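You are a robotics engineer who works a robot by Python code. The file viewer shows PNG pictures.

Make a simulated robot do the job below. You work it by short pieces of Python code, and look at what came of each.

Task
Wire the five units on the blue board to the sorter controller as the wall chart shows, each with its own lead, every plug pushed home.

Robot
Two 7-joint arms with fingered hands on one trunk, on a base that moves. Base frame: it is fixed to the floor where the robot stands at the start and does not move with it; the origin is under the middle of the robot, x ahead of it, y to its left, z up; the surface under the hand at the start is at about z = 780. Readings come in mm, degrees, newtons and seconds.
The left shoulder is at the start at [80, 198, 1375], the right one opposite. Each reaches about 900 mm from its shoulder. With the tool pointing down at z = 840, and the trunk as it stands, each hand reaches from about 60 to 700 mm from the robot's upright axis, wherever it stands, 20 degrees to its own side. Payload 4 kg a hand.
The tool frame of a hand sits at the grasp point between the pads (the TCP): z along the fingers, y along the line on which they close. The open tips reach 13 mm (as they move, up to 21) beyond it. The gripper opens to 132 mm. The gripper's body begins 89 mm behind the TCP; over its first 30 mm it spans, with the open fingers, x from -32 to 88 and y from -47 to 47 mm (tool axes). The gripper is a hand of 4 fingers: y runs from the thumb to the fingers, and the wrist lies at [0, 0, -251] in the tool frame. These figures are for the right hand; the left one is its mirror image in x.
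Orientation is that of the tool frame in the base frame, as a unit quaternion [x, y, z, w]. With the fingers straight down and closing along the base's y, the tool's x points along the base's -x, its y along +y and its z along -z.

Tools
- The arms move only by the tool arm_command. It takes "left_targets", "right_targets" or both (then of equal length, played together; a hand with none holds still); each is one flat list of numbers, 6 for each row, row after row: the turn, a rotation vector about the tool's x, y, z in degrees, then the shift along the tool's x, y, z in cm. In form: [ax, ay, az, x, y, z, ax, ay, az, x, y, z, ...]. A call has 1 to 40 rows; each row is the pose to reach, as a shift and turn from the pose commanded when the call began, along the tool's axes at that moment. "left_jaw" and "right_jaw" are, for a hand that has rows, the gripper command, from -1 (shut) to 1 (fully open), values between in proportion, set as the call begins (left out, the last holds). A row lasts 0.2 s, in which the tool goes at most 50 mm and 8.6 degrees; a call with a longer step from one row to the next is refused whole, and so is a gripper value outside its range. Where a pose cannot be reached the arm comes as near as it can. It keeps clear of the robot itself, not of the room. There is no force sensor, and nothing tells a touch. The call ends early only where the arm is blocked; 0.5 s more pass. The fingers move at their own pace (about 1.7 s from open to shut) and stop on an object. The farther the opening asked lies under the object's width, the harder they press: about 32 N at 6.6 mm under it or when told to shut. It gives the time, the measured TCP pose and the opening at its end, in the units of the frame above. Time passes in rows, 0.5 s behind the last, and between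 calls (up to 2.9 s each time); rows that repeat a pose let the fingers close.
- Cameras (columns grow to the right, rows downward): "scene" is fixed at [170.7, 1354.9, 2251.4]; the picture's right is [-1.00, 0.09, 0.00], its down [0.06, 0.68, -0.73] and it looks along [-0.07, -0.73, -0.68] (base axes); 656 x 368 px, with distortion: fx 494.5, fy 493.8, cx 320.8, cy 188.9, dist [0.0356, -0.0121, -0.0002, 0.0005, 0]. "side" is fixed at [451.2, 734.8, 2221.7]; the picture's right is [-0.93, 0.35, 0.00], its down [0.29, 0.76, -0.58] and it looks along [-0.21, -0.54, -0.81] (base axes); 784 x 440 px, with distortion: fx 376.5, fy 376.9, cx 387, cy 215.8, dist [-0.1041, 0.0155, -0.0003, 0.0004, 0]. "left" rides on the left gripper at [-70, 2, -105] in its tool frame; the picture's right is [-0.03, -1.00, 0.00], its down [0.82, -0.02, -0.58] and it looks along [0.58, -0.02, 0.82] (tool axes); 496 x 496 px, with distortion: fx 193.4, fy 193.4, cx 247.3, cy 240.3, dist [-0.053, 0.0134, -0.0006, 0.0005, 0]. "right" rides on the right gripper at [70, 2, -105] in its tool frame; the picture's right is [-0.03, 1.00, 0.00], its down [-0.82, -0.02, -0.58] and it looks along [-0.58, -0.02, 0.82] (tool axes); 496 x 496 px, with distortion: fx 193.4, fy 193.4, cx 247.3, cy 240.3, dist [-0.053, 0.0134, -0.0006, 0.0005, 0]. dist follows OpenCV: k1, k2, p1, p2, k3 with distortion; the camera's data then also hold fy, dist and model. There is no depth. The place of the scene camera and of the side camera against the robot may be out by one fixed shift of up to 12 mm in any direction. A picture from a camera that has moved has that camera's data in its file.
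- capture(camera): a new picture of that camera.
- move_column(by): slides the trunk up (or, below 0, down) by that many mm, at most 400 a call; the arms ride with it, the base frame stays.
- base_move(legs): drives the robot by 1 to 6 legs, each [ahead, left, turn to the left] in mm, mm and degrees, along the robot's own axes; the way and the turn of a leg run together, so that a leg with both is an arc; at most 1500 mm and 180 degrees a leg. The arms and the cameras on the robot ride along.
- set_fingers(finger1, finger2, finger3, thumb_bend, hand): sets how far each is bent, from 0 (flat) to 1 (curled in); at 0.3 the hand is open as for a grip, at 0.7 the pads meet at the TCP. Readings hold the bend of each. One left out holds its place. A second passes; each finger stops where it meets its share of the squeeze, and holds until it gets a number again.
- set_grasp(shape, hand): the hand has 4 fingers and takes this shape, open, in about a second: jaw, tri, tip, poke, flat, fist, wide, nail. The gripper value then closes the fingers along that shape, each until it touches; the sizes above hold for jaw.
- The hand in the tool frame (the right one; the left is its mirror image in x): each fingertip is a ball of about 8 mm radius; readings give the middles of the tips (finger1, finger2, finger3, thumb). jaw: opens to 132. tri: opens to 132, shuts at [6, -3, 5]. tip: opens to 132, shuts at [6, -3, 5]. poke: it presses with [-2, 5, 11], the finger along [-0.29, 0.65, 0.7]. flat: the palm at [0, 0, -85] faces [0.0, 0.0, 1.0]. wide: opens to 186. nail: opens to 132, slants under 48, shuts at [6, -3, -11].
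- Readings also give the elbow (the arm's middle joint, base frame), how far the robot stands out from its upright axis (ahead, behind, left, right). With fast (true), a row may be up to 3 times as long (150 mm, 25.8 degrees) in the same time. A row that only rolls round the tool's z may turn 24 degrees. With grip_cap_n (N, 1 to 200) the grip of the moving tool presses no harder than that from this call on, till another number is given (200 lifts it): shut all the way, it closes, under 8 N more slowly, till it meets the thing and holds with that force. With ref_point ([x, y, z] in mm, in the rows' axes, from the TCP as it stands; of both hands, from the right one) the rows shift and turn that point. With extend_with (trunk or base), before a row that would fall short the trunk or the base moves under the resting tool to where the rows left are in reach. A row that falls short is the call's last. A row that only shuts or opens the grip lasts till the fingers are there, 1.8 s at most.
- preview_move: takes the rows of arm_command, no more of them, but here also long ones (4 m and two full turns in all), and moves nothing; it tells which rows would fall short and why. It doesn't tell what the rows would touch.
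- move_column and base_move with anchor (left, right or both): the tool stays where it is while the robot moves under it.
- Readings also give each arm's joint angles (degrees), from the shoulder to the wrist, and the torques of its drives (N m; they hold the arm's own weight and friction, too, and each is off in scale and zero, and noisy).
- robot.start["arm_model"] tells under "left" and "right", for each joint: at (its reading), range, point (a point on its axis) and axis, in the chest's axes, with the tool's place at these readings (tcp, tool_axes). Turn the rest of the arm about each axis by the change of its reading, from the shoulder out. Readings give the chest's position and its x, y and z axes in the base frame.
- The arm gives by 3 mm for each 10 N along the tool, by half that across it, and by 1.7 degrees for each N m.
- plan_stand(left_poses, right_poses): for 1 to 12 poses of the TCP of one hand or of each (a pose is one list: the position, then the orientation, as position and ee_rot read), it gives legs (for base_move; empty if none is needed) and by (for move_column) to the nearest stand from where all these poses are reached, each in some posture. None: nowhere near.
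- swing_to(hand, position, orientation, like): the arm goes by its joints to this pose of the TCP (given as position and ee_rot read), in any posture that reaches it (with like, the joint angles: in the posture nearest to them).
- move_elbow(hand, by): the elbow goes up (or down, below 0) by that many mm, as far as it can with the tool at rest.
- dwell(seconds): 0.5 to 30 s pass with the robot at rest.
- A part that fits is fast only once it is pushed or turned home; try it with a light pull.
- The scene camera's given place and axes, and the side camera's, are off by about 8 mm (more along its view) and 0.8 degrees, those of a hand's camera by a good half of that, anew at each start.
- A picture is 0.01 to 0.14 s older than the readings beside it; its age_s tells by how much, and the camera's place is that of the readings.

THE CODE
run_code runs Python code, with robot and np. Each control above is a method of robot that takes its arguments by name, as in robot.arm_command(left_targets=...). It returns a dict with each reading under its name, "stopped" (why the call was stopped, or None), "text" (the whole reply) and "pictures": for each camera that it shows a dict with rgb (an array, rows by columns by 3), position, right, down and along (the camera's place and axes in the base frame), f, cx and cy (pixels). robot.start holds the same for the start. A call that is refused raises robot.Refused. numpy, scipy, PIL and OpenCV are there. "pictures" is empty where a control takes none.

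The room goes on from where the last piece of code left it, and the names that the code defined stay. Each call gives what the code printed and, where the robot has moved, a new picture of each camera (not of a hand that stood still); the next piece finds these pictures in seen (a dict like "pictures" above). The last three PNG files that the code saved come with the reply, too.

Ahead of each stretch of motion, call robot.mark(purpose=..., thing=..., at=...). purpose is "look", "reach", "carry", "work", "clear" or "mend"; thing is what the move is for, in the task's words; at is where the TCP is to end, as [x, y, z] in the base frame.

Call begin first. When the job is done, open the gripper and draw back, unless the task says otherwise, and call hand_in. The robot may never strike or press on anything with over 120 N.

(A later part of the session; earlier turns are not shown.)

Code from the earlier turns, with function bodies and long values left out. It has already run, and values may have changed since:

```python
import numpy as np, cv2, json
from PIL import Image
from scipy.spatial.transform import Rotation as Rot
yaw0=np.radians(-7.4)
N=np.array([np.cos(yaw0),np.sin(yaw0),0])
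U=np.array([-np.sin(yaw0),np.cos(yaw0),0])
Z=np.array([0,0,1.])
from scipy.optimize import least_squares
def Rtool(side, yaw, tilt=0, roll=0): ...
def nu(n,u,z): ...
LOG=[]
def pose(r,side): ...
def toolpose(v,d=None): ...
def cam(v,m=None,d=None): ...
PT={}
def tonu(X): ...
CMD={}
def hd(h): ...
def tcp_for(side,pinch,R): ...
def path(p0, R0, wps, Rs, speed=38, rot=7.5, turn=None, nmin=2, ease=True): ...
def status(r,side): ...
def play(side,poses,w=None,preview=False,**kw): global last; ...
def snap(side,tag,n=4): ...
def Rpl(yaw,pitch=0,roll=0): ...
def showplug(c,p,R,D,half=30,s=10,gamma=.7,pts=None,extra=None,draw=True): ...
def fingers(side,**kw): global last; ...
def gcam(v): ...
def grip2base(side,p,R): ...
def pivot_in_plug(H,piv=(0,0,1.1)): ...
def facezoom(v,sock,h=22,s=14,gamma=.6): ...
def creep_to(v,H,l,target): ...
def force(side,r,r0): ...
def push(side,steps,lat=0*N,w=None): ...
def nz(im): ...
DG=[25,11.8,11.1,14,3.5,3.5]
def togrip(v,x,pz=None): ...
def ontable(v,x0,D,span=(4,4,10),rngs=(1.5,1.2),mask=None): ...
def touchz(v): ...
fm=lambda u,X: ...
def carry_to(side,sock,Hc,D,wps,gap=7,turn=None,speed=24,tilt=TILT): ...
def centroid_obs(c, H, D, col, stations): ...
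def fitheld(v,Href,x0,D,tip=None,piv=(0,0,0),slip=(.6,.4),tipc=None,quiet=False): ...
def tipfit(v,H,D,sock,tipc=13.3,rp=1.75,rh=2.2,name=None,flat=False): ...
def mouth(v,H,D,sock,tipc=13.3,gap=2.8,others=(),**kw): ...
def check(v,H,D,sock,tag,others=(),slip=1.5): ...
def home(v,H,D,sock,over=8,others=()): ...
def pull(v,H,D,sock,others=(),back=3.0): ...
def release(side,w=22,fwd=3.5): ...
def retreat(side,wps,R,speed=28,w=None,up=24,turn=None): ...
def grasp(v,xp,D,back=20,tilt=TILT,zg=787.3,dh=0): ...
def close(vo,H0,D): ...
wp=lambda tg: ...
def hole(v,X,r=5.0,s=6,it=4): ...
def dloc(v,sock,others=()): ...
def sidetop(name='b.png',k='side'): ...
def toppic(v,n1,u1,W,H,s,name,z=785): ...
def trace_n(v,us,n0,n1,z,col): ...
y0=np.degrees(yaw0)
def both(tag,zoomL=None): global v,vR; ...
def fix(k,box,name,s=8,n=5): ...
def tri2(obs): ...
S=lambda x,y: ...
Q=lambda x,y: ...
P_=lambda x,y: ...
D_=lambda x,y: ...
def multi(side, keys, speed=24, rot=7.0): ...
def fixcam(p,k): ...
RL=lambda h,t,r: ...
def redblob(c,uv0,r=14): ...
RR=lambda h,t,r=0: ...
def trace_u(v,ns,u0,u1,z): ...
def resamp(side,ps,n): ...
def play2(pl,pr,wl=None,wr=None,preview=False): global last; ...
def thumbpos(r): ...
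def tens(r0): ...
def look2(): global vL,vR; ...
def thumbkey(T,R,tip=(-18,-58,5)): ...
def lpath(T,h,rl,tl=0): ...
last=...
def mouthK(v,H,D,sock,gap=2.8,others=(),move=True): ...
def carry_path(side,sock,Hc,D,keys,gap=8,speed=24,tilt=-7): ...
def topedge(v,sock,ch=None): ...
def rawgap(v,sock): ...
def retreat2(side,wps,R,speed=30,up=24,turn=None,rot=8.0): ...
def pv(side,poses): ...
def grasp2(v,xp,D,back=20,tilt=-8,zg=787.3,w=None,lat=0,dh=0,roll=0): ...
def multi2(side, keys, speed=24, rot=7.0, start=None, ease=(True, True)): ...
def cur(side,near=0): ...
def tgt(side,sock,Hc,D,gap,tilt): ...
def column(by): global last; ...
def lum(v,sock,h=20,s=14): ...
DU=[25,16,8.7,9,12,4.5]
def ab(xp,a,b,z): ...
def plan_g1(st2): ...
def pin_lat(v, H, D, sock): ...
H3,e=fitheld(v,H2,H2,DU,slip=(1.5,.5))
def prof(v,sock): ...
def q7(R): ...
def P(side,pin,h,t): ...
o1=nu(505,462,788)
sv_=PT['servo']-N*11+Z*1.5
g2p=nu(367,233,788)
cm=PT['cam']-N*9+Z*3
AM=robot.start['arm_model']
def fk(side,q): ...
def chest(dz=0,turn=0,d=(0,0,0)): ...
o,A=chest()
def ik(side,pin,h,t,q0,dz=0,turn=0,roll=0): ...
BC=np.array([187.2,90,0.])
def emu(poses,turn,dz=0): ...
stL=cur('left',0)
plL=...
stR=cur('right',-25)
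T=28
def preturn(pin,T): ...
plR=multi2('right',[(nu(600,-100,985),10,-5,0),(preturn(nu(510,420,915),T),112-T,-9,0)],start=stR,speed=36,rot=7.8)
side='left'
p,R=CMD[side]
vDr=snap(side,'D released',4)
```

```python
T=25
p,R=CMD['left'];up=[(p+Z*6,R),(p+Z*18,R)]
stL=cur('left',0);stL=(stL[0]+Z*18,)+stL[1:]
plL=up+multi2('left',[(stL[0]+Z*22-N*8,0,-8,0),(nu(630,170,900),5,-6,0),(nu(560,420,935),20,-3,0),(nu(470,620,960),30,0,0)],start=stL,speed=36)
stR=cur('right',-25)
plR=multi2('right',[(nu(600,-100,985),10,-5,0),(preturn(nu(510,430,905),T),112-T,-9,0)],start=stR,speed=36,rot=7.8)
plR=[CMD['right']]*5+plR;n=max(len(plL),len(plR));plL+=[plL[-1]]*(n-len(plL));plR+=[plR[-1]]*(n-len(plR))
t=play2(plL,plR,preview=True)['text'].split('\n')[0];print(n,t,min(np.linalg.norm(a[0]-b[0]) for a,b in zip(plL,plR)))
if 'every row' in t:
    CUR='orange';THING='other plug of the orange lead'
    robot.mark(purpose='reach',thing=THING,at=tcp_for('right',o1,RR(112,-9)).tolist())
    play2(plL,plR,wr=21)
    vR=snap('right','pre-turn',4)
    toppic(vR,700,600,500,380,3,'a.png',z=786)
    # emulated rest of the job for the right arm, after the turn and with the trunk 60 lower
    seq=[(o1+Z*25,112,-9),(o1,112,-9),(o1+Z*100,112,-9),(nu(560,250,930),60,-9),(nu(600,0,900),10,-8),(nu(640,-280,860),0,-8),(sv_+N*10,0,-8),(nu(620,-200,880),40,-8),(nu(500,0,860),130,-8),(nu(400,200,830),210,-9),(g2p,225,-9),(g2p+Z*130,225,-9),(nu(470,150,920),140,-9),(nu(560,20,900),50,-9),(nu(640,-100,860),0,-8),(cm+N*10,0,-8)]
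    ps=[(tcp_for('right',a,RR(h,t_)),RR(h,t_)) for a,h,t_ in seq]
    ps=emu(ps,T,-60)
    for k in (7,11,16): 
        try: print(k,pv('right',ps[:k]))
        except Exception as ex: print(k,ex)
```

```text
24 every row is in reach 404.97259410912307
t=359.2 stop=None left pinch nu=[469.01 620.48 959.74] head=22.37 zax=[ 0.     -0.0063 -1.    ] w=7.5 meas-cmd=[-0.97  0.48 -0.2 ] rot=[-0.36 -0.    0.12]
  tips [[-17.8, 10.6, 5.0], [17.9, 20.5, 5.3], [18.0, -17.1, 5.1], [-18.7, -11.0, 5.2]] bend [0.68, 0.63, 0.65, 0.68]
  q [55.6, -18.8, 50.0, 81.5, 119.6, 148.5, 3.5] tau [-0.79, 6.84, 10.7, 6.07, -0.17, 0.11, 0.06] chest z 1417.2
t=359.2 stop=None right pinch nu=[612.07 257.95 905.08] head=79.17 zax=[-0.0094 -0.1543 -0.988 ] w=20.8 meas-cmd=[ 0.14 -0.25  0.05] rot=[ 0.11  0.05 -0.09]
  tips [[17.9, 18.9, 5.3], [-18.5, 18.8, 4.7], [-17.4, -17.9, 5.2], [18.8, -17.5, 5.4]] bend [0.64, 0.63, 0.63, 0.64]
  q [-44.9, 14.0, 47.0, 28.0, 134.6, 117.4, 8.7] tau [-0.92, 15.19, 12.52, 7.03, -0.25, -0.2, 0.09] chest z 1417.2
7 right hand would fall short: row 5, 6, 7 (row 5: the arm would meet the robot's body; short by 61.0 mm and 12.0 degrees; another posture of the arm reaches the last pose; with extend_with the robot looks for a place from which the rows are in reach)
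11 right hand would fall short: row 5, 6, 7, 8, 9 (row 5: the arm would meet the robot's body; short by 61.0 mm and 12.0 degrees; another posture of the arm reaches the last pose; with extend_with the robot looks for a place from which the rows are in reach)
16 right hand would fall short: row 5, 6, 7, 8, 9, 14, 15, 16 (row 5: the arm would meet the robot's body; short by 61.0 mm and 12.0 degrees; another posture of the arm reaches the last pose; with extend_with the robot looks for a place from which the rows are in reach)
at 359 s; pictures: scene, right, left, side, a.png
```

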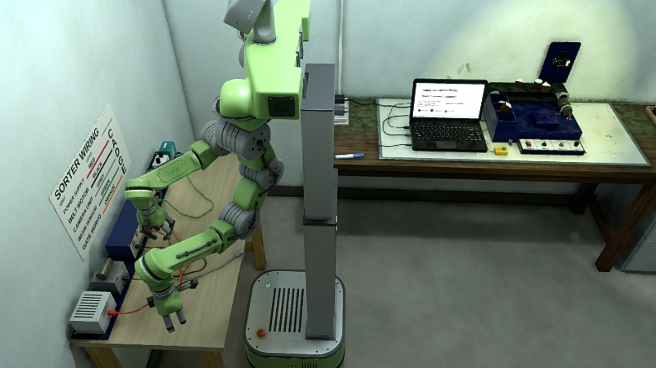

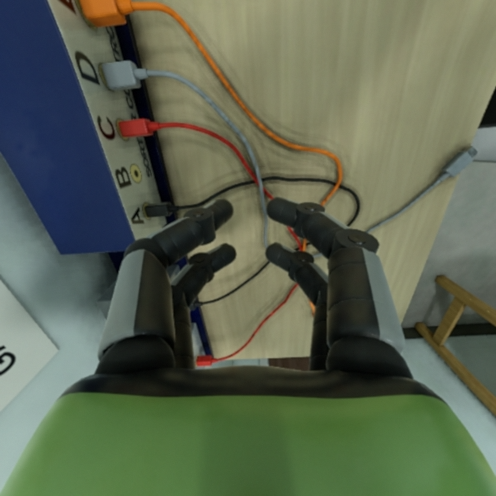

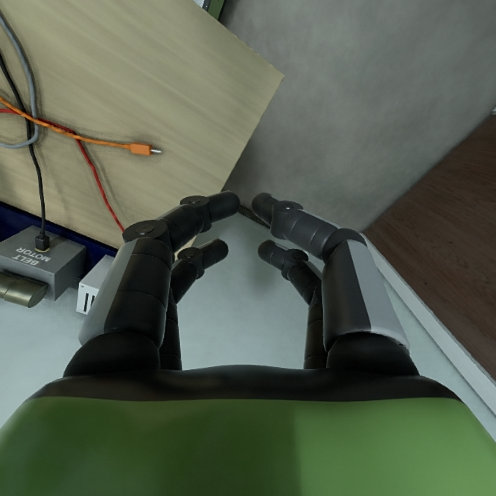

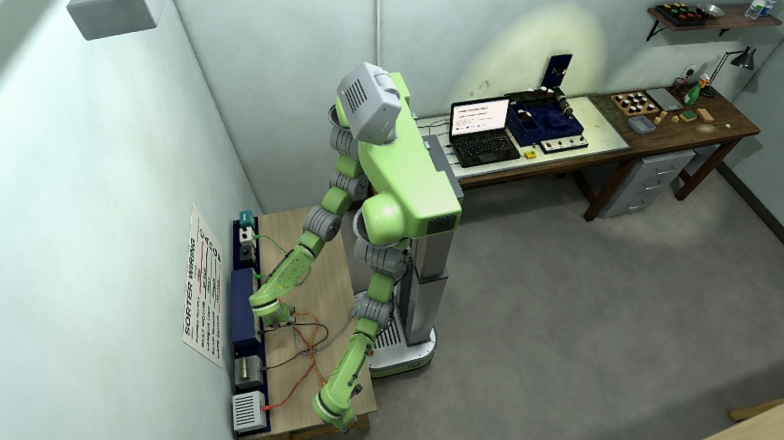

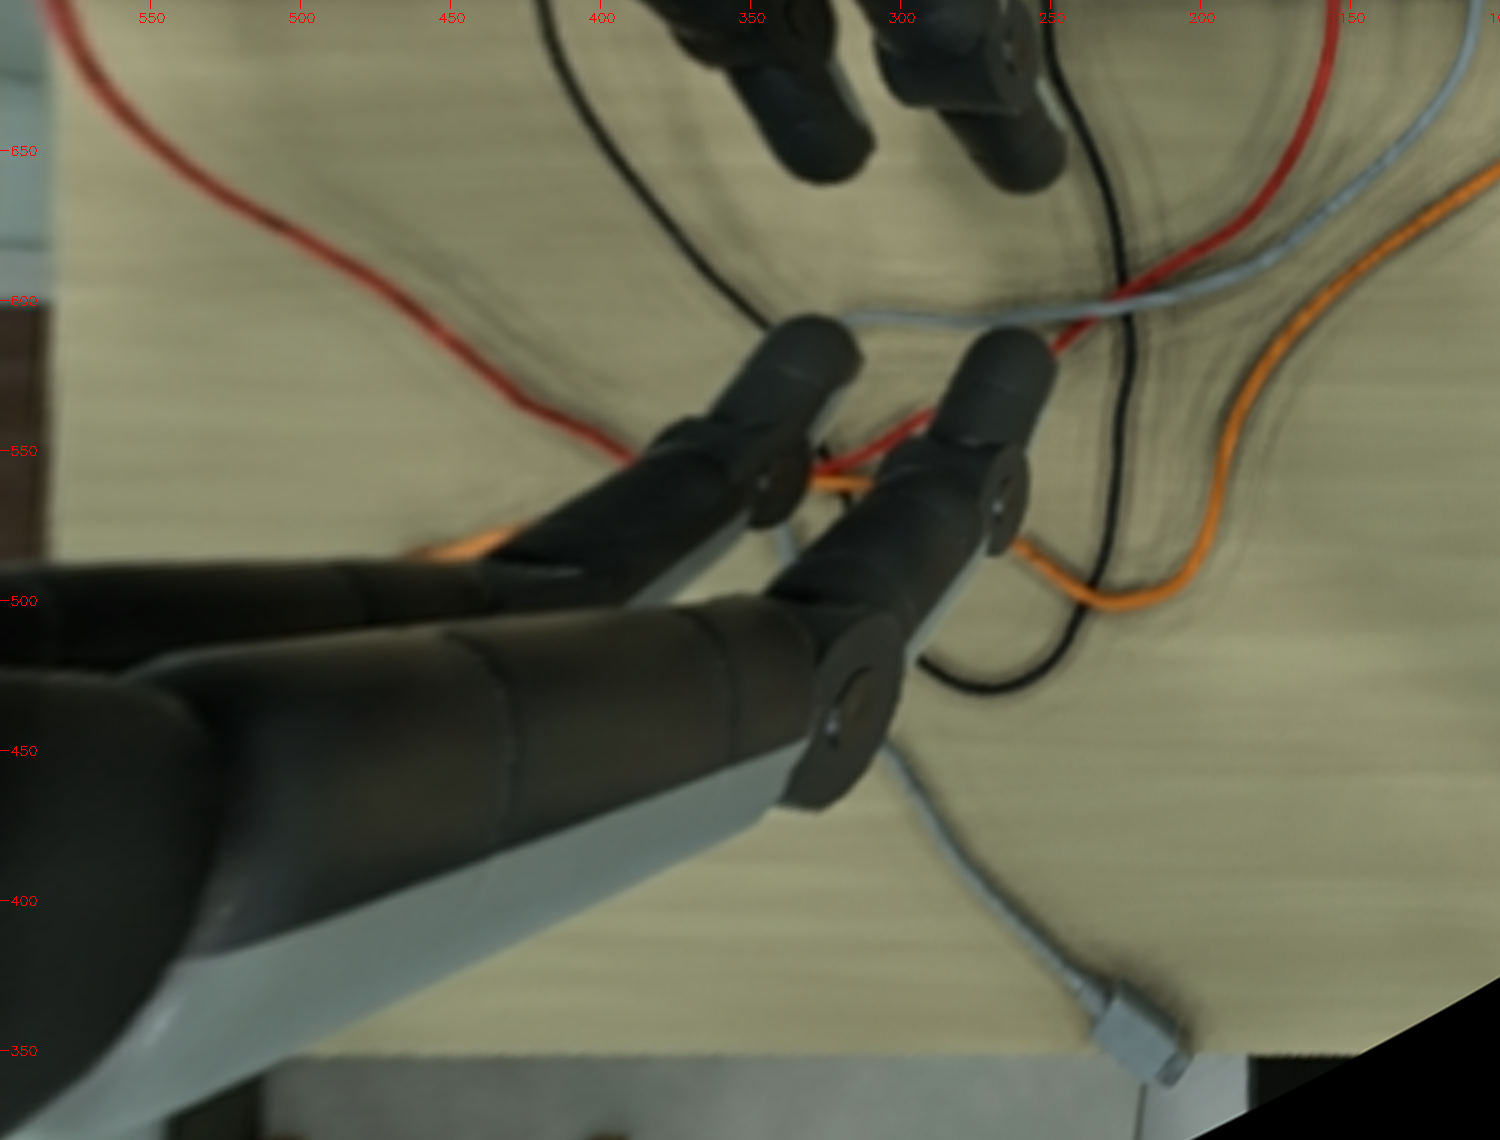

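```python
def tryseq(T,dz,seq,label=''):
    ps=emu([(tcp_for('right',a,RR(h,t_)),RR(h,t_)) for a,h,t_ in seq],T,dz)
    try: t=pv('right',ps)
    except Exception as ex: t=str(ex)
    print(label,T,dz,t[:150])
A_=[(o1+Z*25,112,-9),(o1,112,-9),(o1+Z*90,112,-9),(nu(560,300,905),70,-9),(nu(590,150,900),25,-9),(nu(615,0,875),0,-8),(nu(635,-150,862),0,-8),(nu(650,-280,850),0,-8),(sv_+N*10,0,-8)]
B_=[(sv_+Z*30,0,-8),(nu(630,-200,862),30,-8),(nu(560,-30,840),90,-8),(nu(470,130,825),160,-9),(nu(400,210,815),215,-9),(g2p,225,-9)]
C_=[(g2p+Z*100,225,-9),(nu(450,190,905),160,-9),(nu(530,110,900),90,-9),(nu(600,0,875),20,-9),(nu(650,-100,850),0,-8),(cm+N*10,0,-8)]
for T_,dz in ((25,-30),(30,0),(27,-15)):
    tryseq(T_,dz,A_,'A');tryseq(T_,dz,A_+B_,'AB');tryseq(T_,dz,A_+B_+C_,'ABC')
tryseq(0,0,[(nu(590,150,900),25,-9)]+A_[5:]+B_,'present stand AB');tryseq(0,0,[(nu(590,150,900),25,-9)]+A_[5:]+B_+C_,'present stand ABC')
```

```text
A 25 -30 every row is in reach
AB 25 -30 every row is in reach
ABC 25 -30 every row is in reach
A 30 0 every row is in reach
AB 30 0 right hand would fall short: row 13, 14, 15 (row 13: the arm would meet the robot's body; short by 140.0 mm and 53.0 degrees; another posture of the a
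ABC 30 0 right hand would fall short: row 13, 14, 15, 16, 17, 18 (row 13: the arm would meet the robot's body; short by 140.0 mm and 53.0 degrees; another post
A 27 -15 every row is in reach
AB 27 -15 every row is in reach
ABC 27 -15 every row is in reach
present stand AB 0 0 every row is in reach
present stand ABC 0 0 every row is in reach
at 359 s; pictures: scene, side
```

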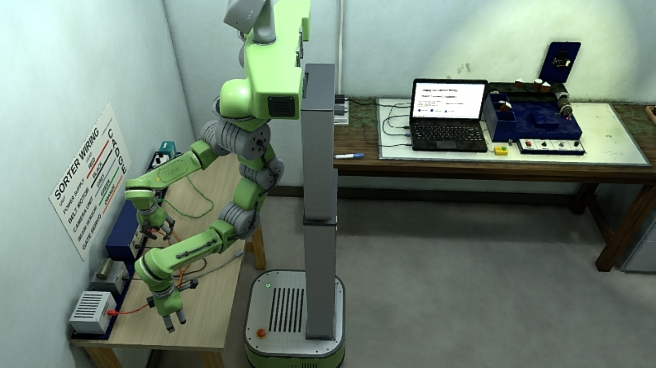

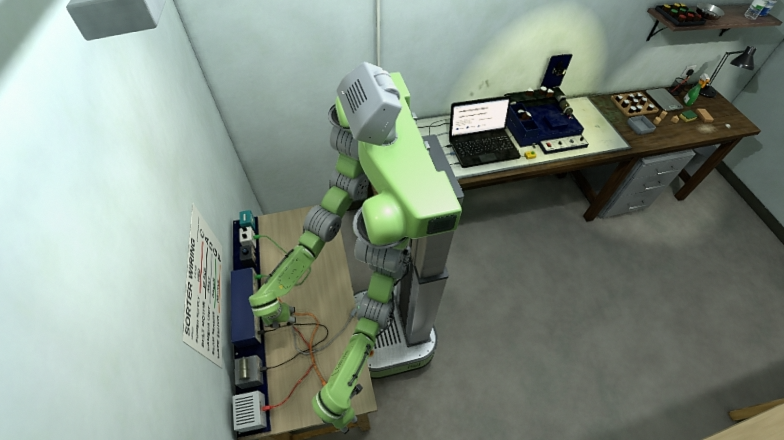

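```python
vLp=snap('left','parked',4)
xo,e=ontable(vLp,np.r_[nu(497,487,786),y0+112,0,0],DG,span=(7,7,10));print(tonu(xo[:3]),xo[3]-y0)
Image.fromarray(showplug(cam(vLp),xo[:3],Rpl(*xo[3:]),DG,30,10,pts=e)).save('a.png')
Image.fromarray(np.hstack([facezoom(vR,k,h=18,s=11,gamma=.7) for k in ('A','C','D','E')])).save('b.png')
xg,e=ontable(vR,np.r_[nu(348,213,785),y0-132,0,0],DU,span=(5,5,8));print(tonu(xg[:3]),xg[3]-y0)
Image.fromarray(showplug(cam(vR),xg[:3],Rpl(*xg[3:]),DU,25,12,pts=e)).save('c.png')
def base(legs):
    global last
    b0=np.array(last['robot x, y, heading']);r=robot.base_move(legs=legs);last=r;LOG.append(r);b1=np.array(r['robot x, y, heading']);print(b0,b1,r['stopped'])
    Rz=Rot.from_euler('z',b1[2]-b0[2],degrees=True).as_matrix()
    for s in ('left','right'):
        p,R=CMD[s];CMD[s]=(np.r_[b1[:2],0]+Rz@(p-np.r_[b0[:2],0]),Rz@R);status(r,s)
base([[0,0,25]])
```

```text
[502.40859745 485.48926315 786.24729468] 111.72841714942139
[348.40323066 212.3137218  785.04982693] -128.75680795710306
[187.   90.1  -7.2] [185.9  93.5  17.6] None
t=360.7 stop=None left pinch nu=[227.17 696.   959.44] head=47.03 zax=[ 0.0041 -0.0068 -1.    ] w=7.5 meas-cmd=[-1.83 -5.02 -0.5 ] rot=[-0.39 -0.24 -0.02]
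  tips [[-17.8, 10.6, 5.0], [17.9, 20.5, 5.3], [18.0, -17.1, 5.1], [-18.7, -11.0, 5.2]] bend [0.68, 0.63, 0.65, 0.68]
  q [55.6, -18.8, 50.0, 81.5, 119.6, 148.6, 3.4] tau [-1.23, 7.42, 10.35, 5.95, -0.14, 0.1, 0.06] chest z 1416.5
t=360.7 stop=None right pinch nu=[508.89 431.09 905.95] head=103.93 zax=[ 0.0584 -0.1451 -0.9877] w=20.8 meas-cmd=[-0.71 -1.07  0.95] rot=[ 0.02 -0.04 -0.11]
  tips [[17.9, 18.9, 5.3], [-18.5, 18.8, 4.7], [-17.4, -17.9, 5.2], [18.8, -17.5, 5.4]] bend [0.64, 0.63, 0.63, 0.64]
  q [-44.9, 14.0, 47.0, 27.9, 134.5, 117.5, 8.7] tau [-0.36, 15.21, 12.31, 6.57, -0.28, -0.19, 0.05] chest z 1416.5
at 361 s; pictures: scene, right, left, side, a.png, b.png, c.png
```

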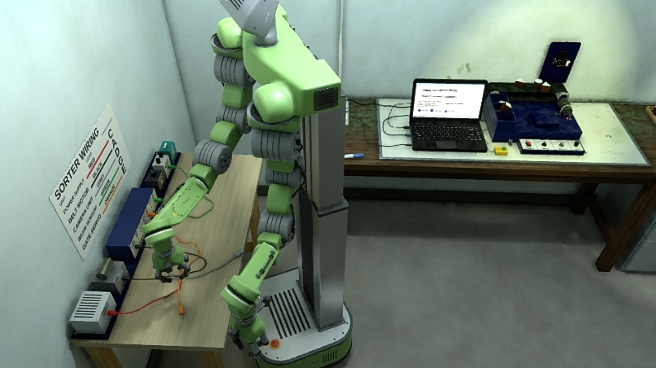

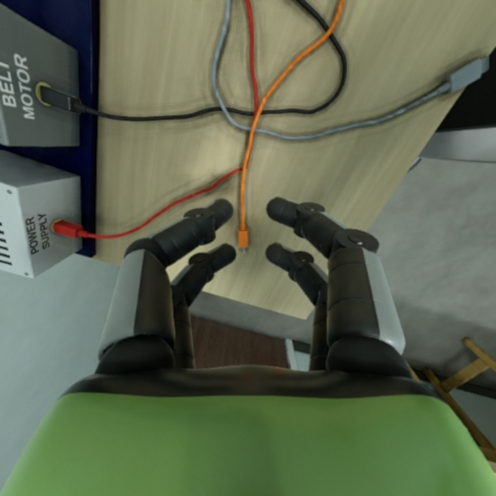

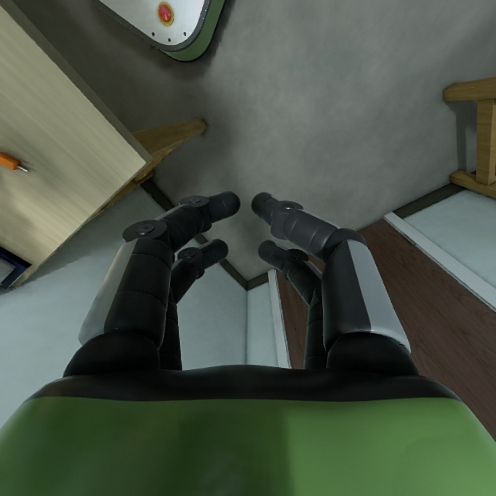

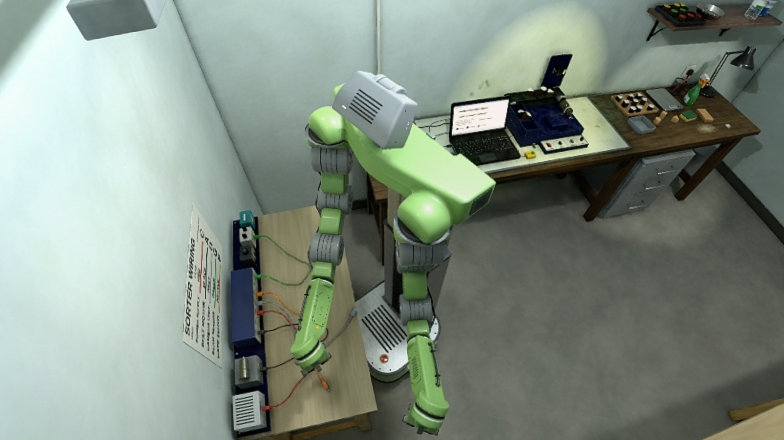

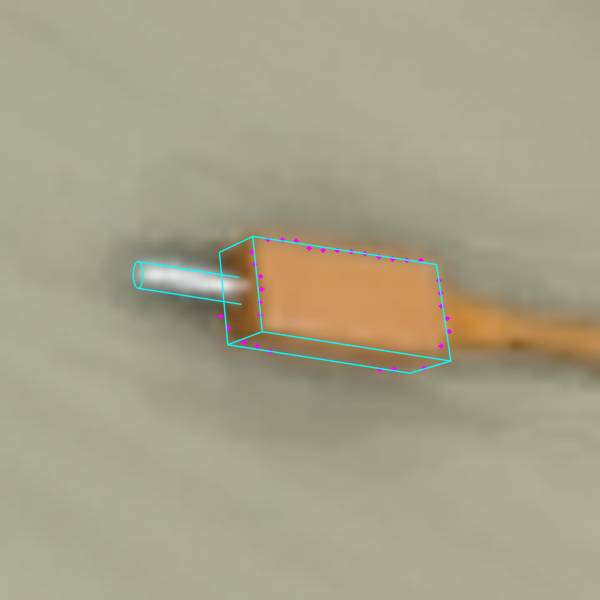

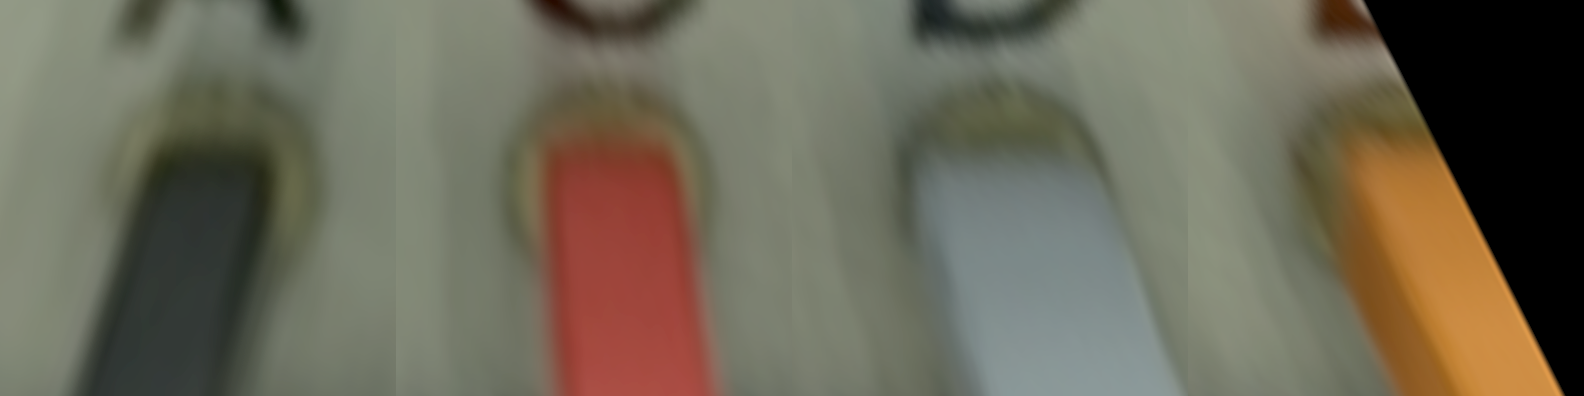

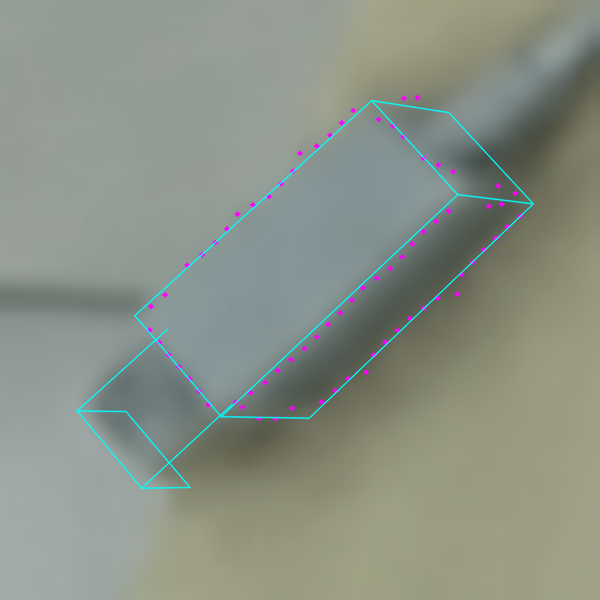

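```python
side='right'
vR=snap('right','post-turn',5)
x,e=ontable(vR,xo,DG,span=(5,5,5));print('o1 now',tonu(x[:3]),x[3]-y0,'shift',tonu(x[:3]-xo[:3]).round(1))
x2,e2=ontable(vR,xg,DU,span=(5,5,5));print('g2 now',tonu(x2[:3]),x2[3]-y0,'shift',tonu(x2[:3]-xg[:3]).round(1))
Image.fromarray(np.hstack([showplug(cam(vR),x[:3],Rpl(*x[3:]),DG,25,11,pts=e),showplug(cam(vR),x2[:3],Rpl(*x2[3:]),DU,25,11,pts=e2)])).save('a.png')
Image.fromarray(np.hstack([facezoom(vR,k,h=20,s=12) for k in ('pw','belt')])).save('b.png')
```

```text
o1 now [499.64170311 487.30523122 786.25831706] 110.53810801479014 shift [-2.8  1.8  0. ]
g2 now [342.50792792 210.83737971 785.06049665] -129.06043466882412 shift [-5.9 -1.5  0. ]
at 361 s; pictures: a.png, b.png
```

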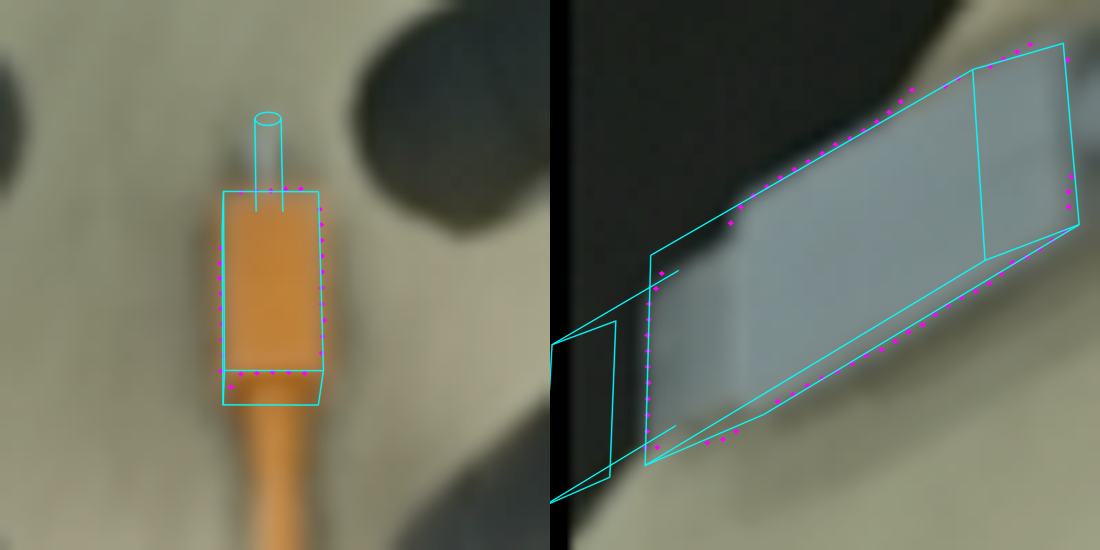

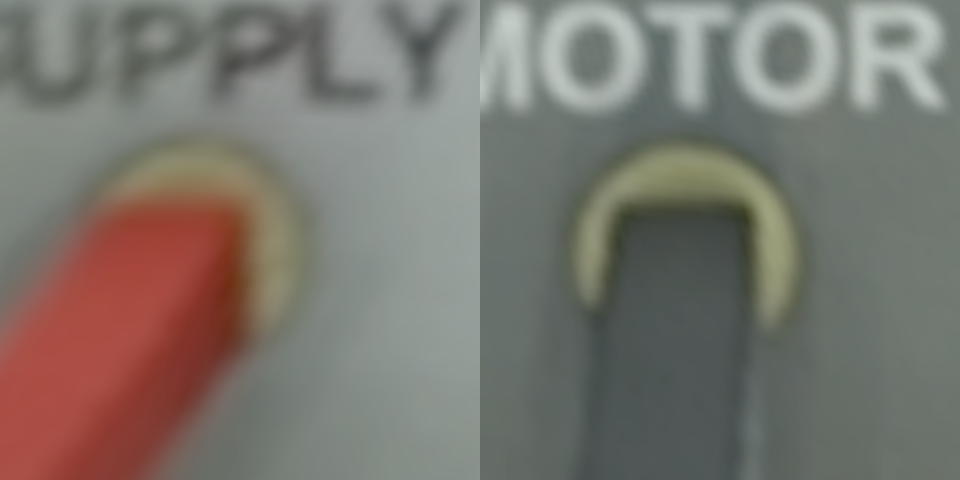

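```python
PTold={k:q.copy() for k,q in PT.items()}
for k in PT: PT[k]=PT[k]+U*2.7
column(-30)
Rg_=Rtool(side,x[3],-9);g=x[:3]-hd(x[3])*20
pm,Rm=pose(last,side);CMD[side]=(pm,CMD[side][1])
pp=path(*CMD[side],[tcp_for(side,np.r_[g[:2]-hd(x[3])[:2]*6,835],Rg_),tcp_for(side,np.r_[g[:2],810],Rg_)],Rg_,speed=22);t=pv(side,pp+[(tcp_for(side,np.r_[g[:2],785],Rg_),Rg_)]);print(t)
if 'every row' in t:
    play(side,pp)
    vR=snap(side,'over o1',5)
    x,e=ontable(vR,x,DG,span=(3,3,4));print('o1',tonu(x[:3]),x[3]-y0)
    Image.fromarray(showplug(cam(vR),x[:3],Rpl(*x[3:]),DG,40,10,pts=e)).save('a.png')
```

```text
rose -29.850000000000023 None clock: 361.8
left_position: [308.4, 645.0, 935.0]
left_ee_rot: [0.917, 0.4, -0.001, 0.003]
left_gripper_width: 7.5
left_shape: fingers
left_bend: [0.68, 0.63, 0.65, 0.68]
left_fingertips: [[-17.8, 10.
t=361.8 stop=None left pinch nu=[229.67 695.16 929.92] head=47.13 zax=[ 0.0014 -0.0062 -1.    ] w=7.5 meas-cmd=[ 0.71 -5.88  0.  ] rot=[-0.35 -0.08  0.08]
  tips [[-17.8, 10.6, 5.0], [17.9, 20.5, 5.3], [18.0, -17.1, 5.1], [-18.7, -11.0, 5.2]] bend [0.68, 0.63, 0.65, 0.68]
  q [55.5, -18.5, 49.3, 81.9, 119.7, 148.4, 3.6] tau [-0.24, 7.59, 10.26, 5.98, -0.05, 0.0, 0.06] chest z 1388.6
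t=361.8 stop=None right pinch nu=[510.21 431.48 875.8 ] head=104.02 zax=[ 0.055  -0.143  -0.9882] w=20.8 meas-cmd=[ 0.65 -0.68  0.75] rot=[ 0.14  0.16 -0.05]
  tips [[17.9, 18.9, 5.3], [-18.5, 18.8, 4.7], [-17.4, -17.9, 5.2], [18.8, -17.5, 5.4]] bend [0.64, 0.63, 0.63, 0.64]
  q [-44.9, 14.1, 46.7, 28.1, 134.7, 117.2, 8.9] tau [-1.18, 15.51, 12.08, 6.79, -0.2, -0.22, 0.15] chest z 1388.6
every row is in reach
t=363.2 stop=None right pinch nu=[507.92 467.86 809.83] head=102.69 zax=[ 0.0557 -0.1473 -0.9875] w=20.8 meas-cmd=[ 1.25 -0.71 -0.15] rot=[-0.04 -0.07 -0.09]
  tips [[17.9, 18.9, 5.3], [-18.5, 18.8, 4.7], [-17.4, -17.9, 5.2], [18.8, -17.5, 5.4]] bend [0.64, 0.63, 0.63, 0.64]
  q [-46.6, 38.0, 15.7, 20.1, 144.9, 96.9, 23.2] tau [-0.98, 17.73, 11.71, 6.46, -0.2, -0.1, 0.06] chest z 1388.3
o1 [501.66919536 486.25497589 786.27134552] 111.72485865706142
at 363 s; pictures: scene, right, left, side, a.png
```

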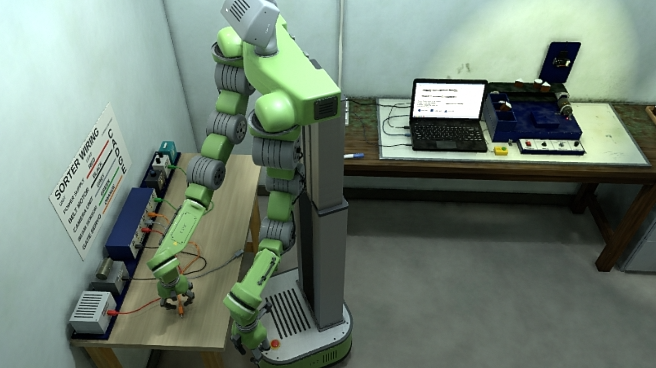

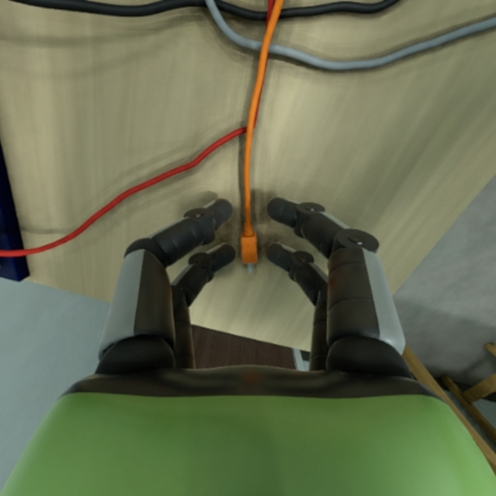

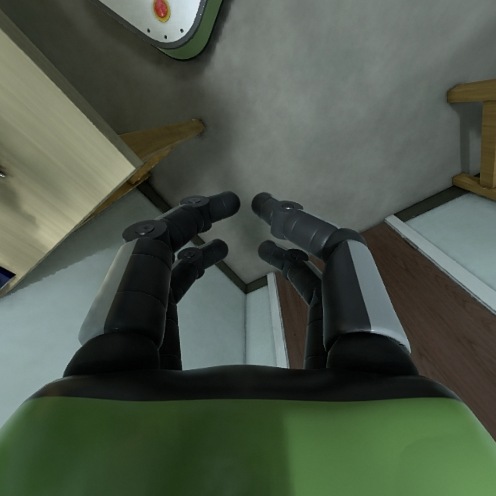

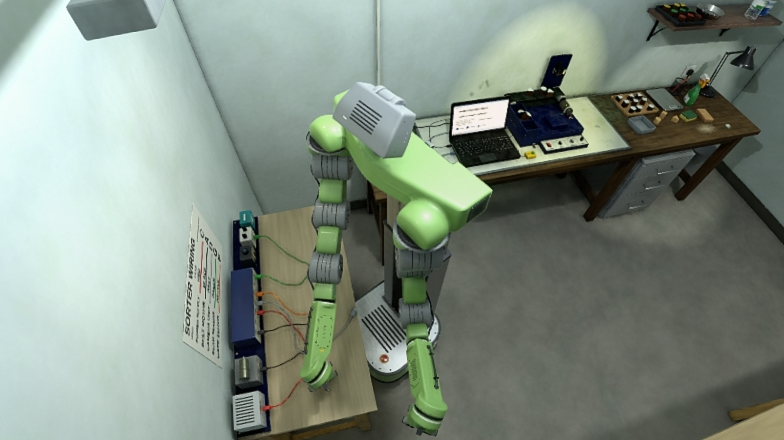

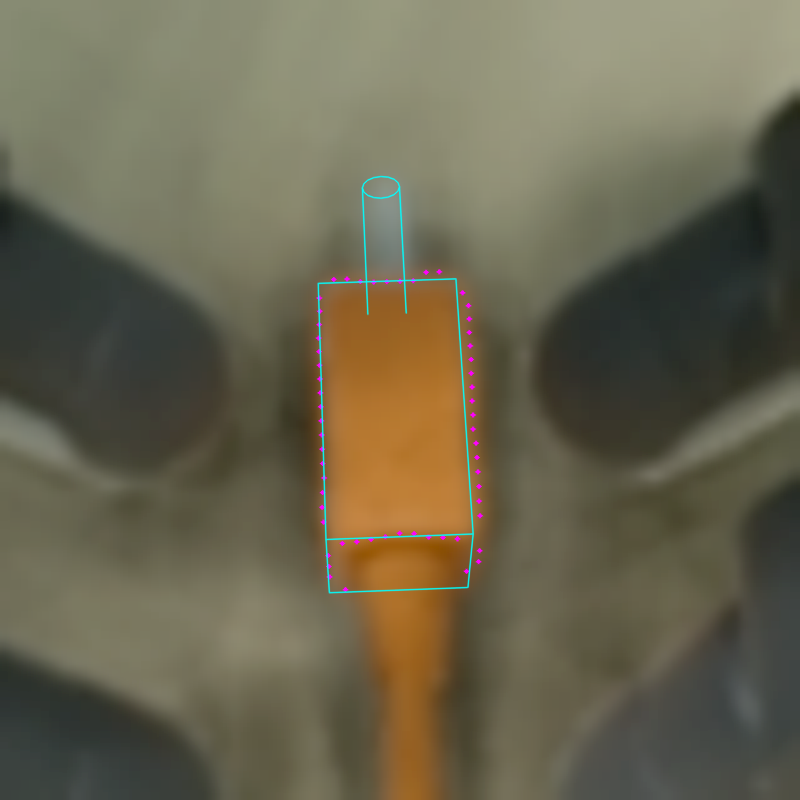

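```python
THING='other plug of the orange lead, to the GATE SERVO'
vo,H0=grasp2(vR,x,DG,back=20,tilt=-10,lat=-0.3,zg=787.0)
l=pivot_in_plug(H0,(0,0,0))
if -22<l[0]<-17.5 and abs(l[1])<2.5 and l[2]<4.6: v,Hc=close(vo,H0,DG)
```

```text
t=364.2 stop=None right pinch nu=[510.43 468.07 788.2 ] head=103.76 zax=[ 0.063  -0.1526 -0.9863] w=21.0 meas-cmd=[1.05 0.2  1.05] rot=[ 0.52  0.04 -0.19]
  tips [[17.9, 18.9, 5.3], [-18.5, 17.7, 5.9], [-17.4, -18.3, 5.2], [18.8, -17.5, 5.4]] bend [0.64, 0.64, 0.64, 0.64]
  q [-46.5, 52.2, 0.4, 12.3, 148.6, 85.7, 27.7] tau [-1.83, 15.2, 8.28, 4.17, 0.3, -0.25, 0.05] chest z 1384.7
F [-0.7  1.5 -8.1]
pinch z 789.18
open [17.56  1.95  0.17 -1.34  9.52  0.42] pivot [-17.29  -2.35   2.75]
at 364 s; pictures: scene, right, side, a.png
```

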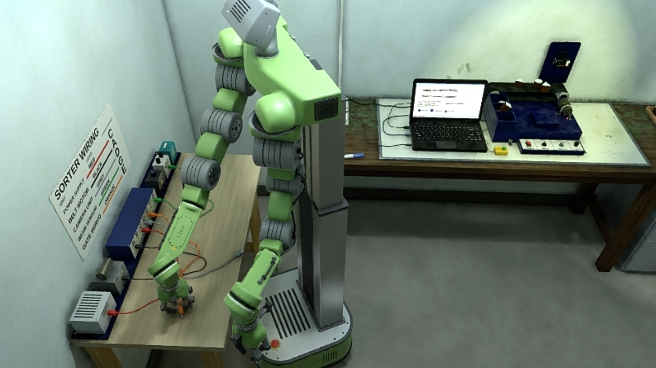

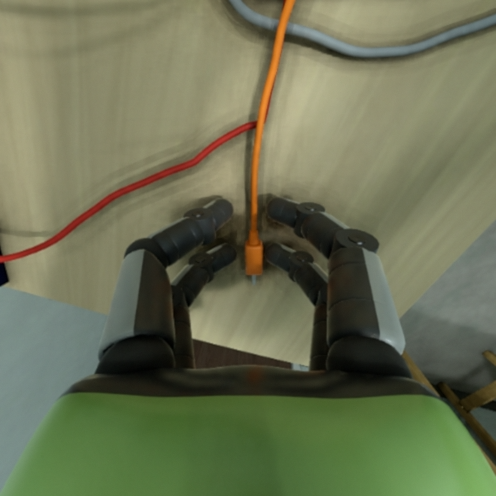

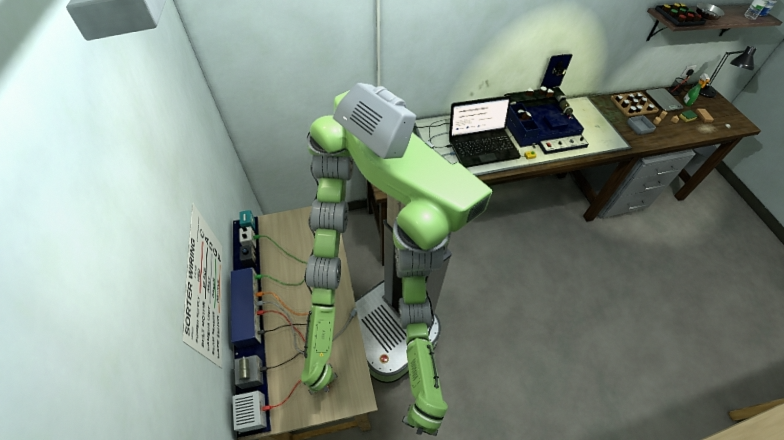

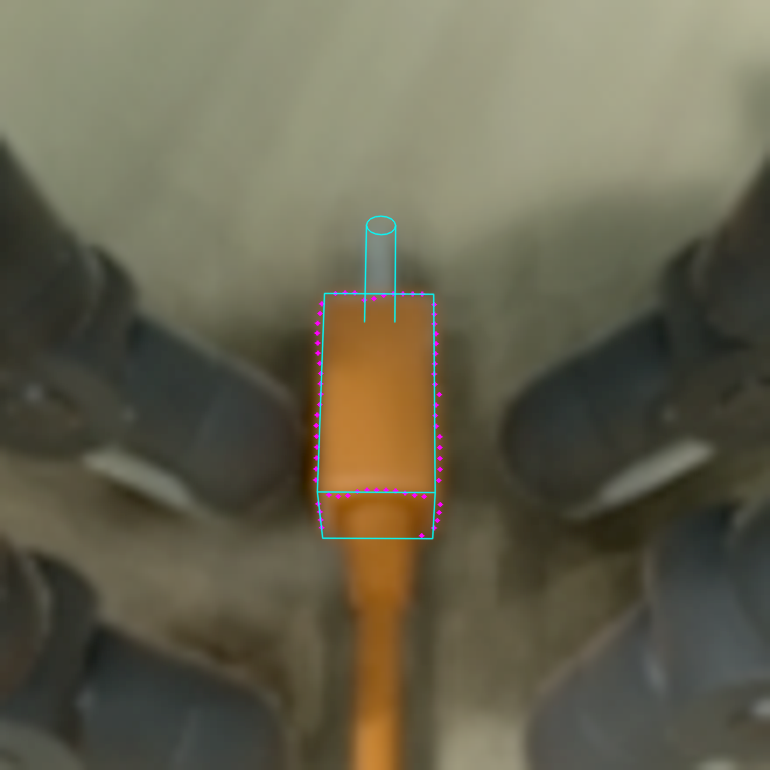

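```python
p,R=CMD[side]
d=-hd(x[3])*1.6+np.cross(Z,hd(x[3]))*1.2
play(side,[(p+d+Z*1.5,R)]);play(side,[(p+d-Z*0.3,R)]*6,w=0)
v=snap(side,'closed',5)
l=pivot_in_plug(H0,(0,0,0));l[0]+=(toolpose(v)[0]-toolpose(vo)[0])@hd(x[3])
Hs=H0.copy();Hs[3]=0;Hs[:3]=-Rpl(*Hs[3:])@[l[0],0,l[2]]
Hs[2]-=grip2base(side,*toolpose(v))[0][2]-grip2base(side,vo['tcp'],vo['R'])[0][2]
Hc,e=fitheld(v,Hs,Hs,DG,slip=(1.5,.4));print('seed',Hs.round(2))
Image.fromarray(showplug(gcam(v),Hc[:3],Rpl(*Hc[3:]),DG,55,7,pts=e)).save('b.png')
st=cur(side,112);tg=tgt(side,'servo',Hc,DG,16,-8)
k1=[(st[0]+Z*50-U*10,st[1],-10,0),(nu(525,400,890),100,-9,0),(nu(560,290,908),65,-9,0),(nu(590,150,900),20,-9,0),(nu(612,20,880),0,-8,0)]
k2=[(nu(632,-150,866),0,-8,0),(nu(640,-270,852),0,-8,0),(tg-N*14+Z*4,0,-8,0),(tg,np.degrees(yaw0)-y0,-8,0)]
pp=multi2(side,k1+k2,start=st,speed=32,rot=7.5);print(len(pp),pv(side,pp))
```

```text
t=364.8 stop=None right pinch nu=[510.04 467.63 788.35] head=103.92 zax=[ 0.0625 -0.1498 -0.9867] w=20.9 meas-cmd=[ 1.23  1.68 -0.35] rot=[ 0.68  0.09 -0.03]
  tips [[17.9, 18.9, 5.3], [-18.5, 17.7, 5.9], [-17.4, -18.3, 5.2], [18.8, -17.5, 5.4]] bend [0.64, 0.64, 0.64, 0.64]
  q [-46.5, 48.7, 4.3, 13.2, 148.0, 87.4, 26.8] tau [-1.18, 14.8, 8.7, 4.08, -0.12, 0.01, 0.05] chest z 1384.5
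t=366.3 stop=None right pinch nu=[511.43 468.52 788.85] head=103.92 zax=[ 0.0625 -0.1498 -0.9867] w=0.8 meas-cmd=[2.63 2.58 1.95] rot=[ 0.68  0.09 -0.03]
  tips [[18.7, 5.2, 4.0], [-18.1, 10.3, 3.7], [-18.2, -12.3, 3.2], [17.8, -4.2, 3.9]] bend [0.72, 0.69, 0.68, 0.71]
  q [-46.5, 48.0, 4.3, 14.8, 147.7, 88.3, 26.4] tau [-1.46, 13.85, 8.09, 3.78, -0.1, 0.04, 0.11] chest z 1384.1
held [18.46 -0.47  0.16  0.48  9.1   0.25] pivot [-18.25   0.63   2.76] was [-18.32   0.     2.76] W 12.9 nco 5 sd [0.33 0.14 0.37 0.33 0.89 0.97]
seed [18.53  0.02  0.31  0.    9.52  0.42]
36 every row is in reach
at 367 s; pictures: scene, right, side, b.png
```

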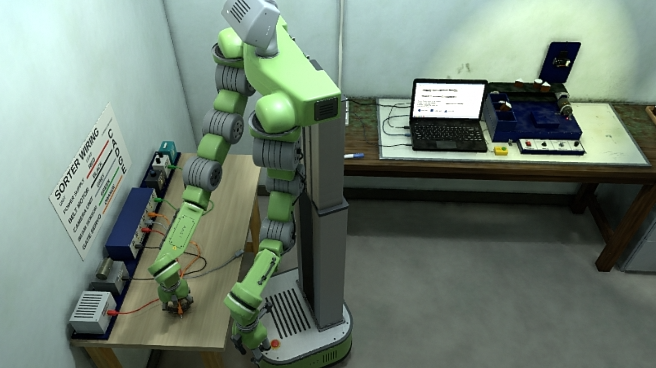

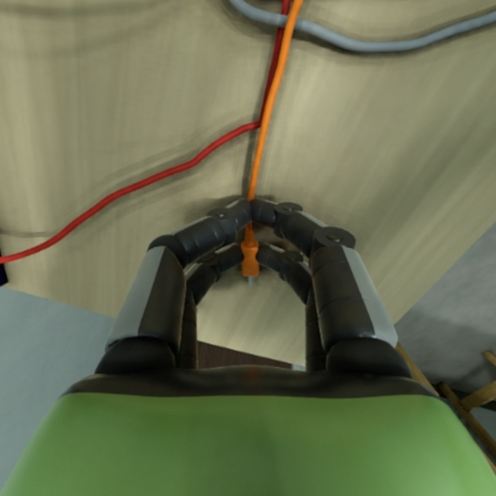

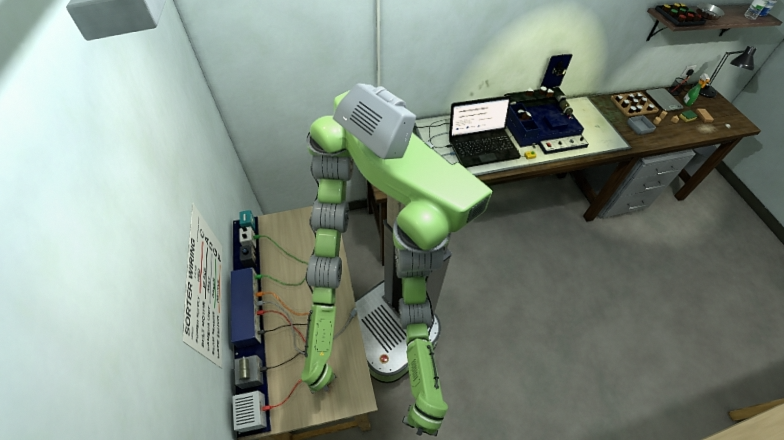

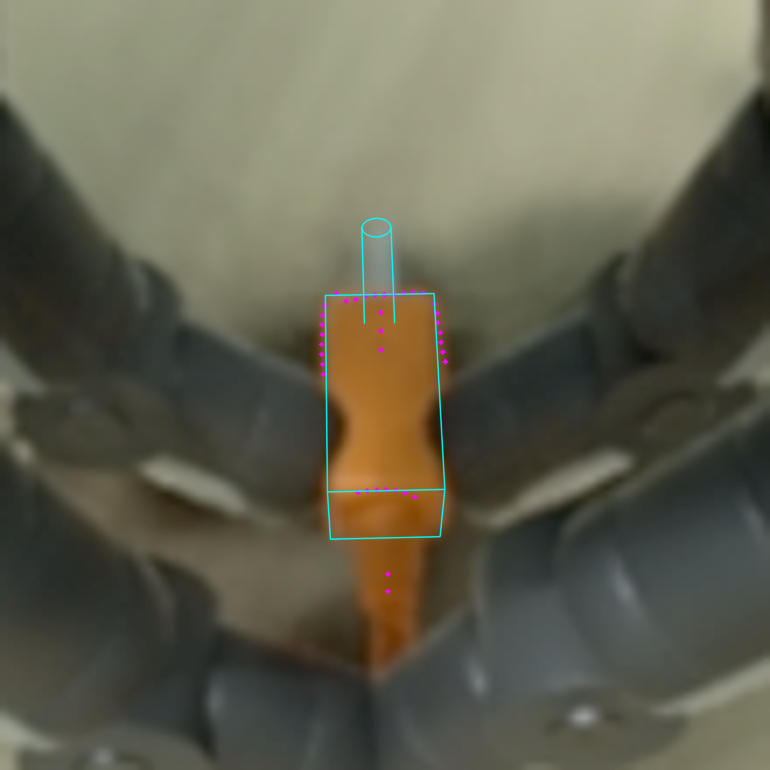

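```python
k1=[(st[0]+Z*70-U*5,st[1],-10,0),(nu(540,420,915),100,-9,0),(nu(585,300,920),60,-9,0),(nu(610,150,903),15,-9,0),(nu(620,30,885),0,-8,0)]
pp=multi2(side,k1,start=st,speed=26,rot=7.5);t=pv(side,pp);print(len(pp),t)
if 'every row' in t:
    robot.mark(purpose='carry',thing=THING,at=tcp_for(side,tg,RR(0,-8)).tolist())
    play(side,pp)
    v=snap(side,'o1 midway',4)
    H,e=fitheld(v,Hc,Hc,DG,slip=(1.0,.4))
    sidetop('b.png');fix('scene',(130,180,260,325),'a.png',s=7,n=4)
```

```text
26 every row is in reach
t=372.2 stop=None right pinch nu=[619.88  29.97 884.84] head=-7.59 zax=[-0.1339 -0.0011 -0.991 ] w=0.9 meas-cmd=[-0.16 -0.08 -0.26] rot=[-0.05 -0.31  0.17]
  tips [[18.7, 5.2, 4.0], [-18.2, 10.7, 5.7], [-18.1, -11.3, 4.7], [17.8, -4.2, 3.9]] bend [0.71, 0.68, 0.68, 0.7]
  q [14.2, -32.5, 55.4, 80.6, 124.2, 144.5, 43.9] tau [-1.45, 5.3, 10.09, 6.69, -0.19, -0.04, 0.12] chest z 1387.9
held [17.62 -0.33  1.96  0.84 15.49  0.27] pivot [-17.49   0.6    2.81] was [-18.25   0.63   2.76] W 12.4 nco 5 sd [0.35 0.14 0.5  0.34 1.63 0.97]
at 372 s; pictures: scene, right, side, b.png, a.png
```

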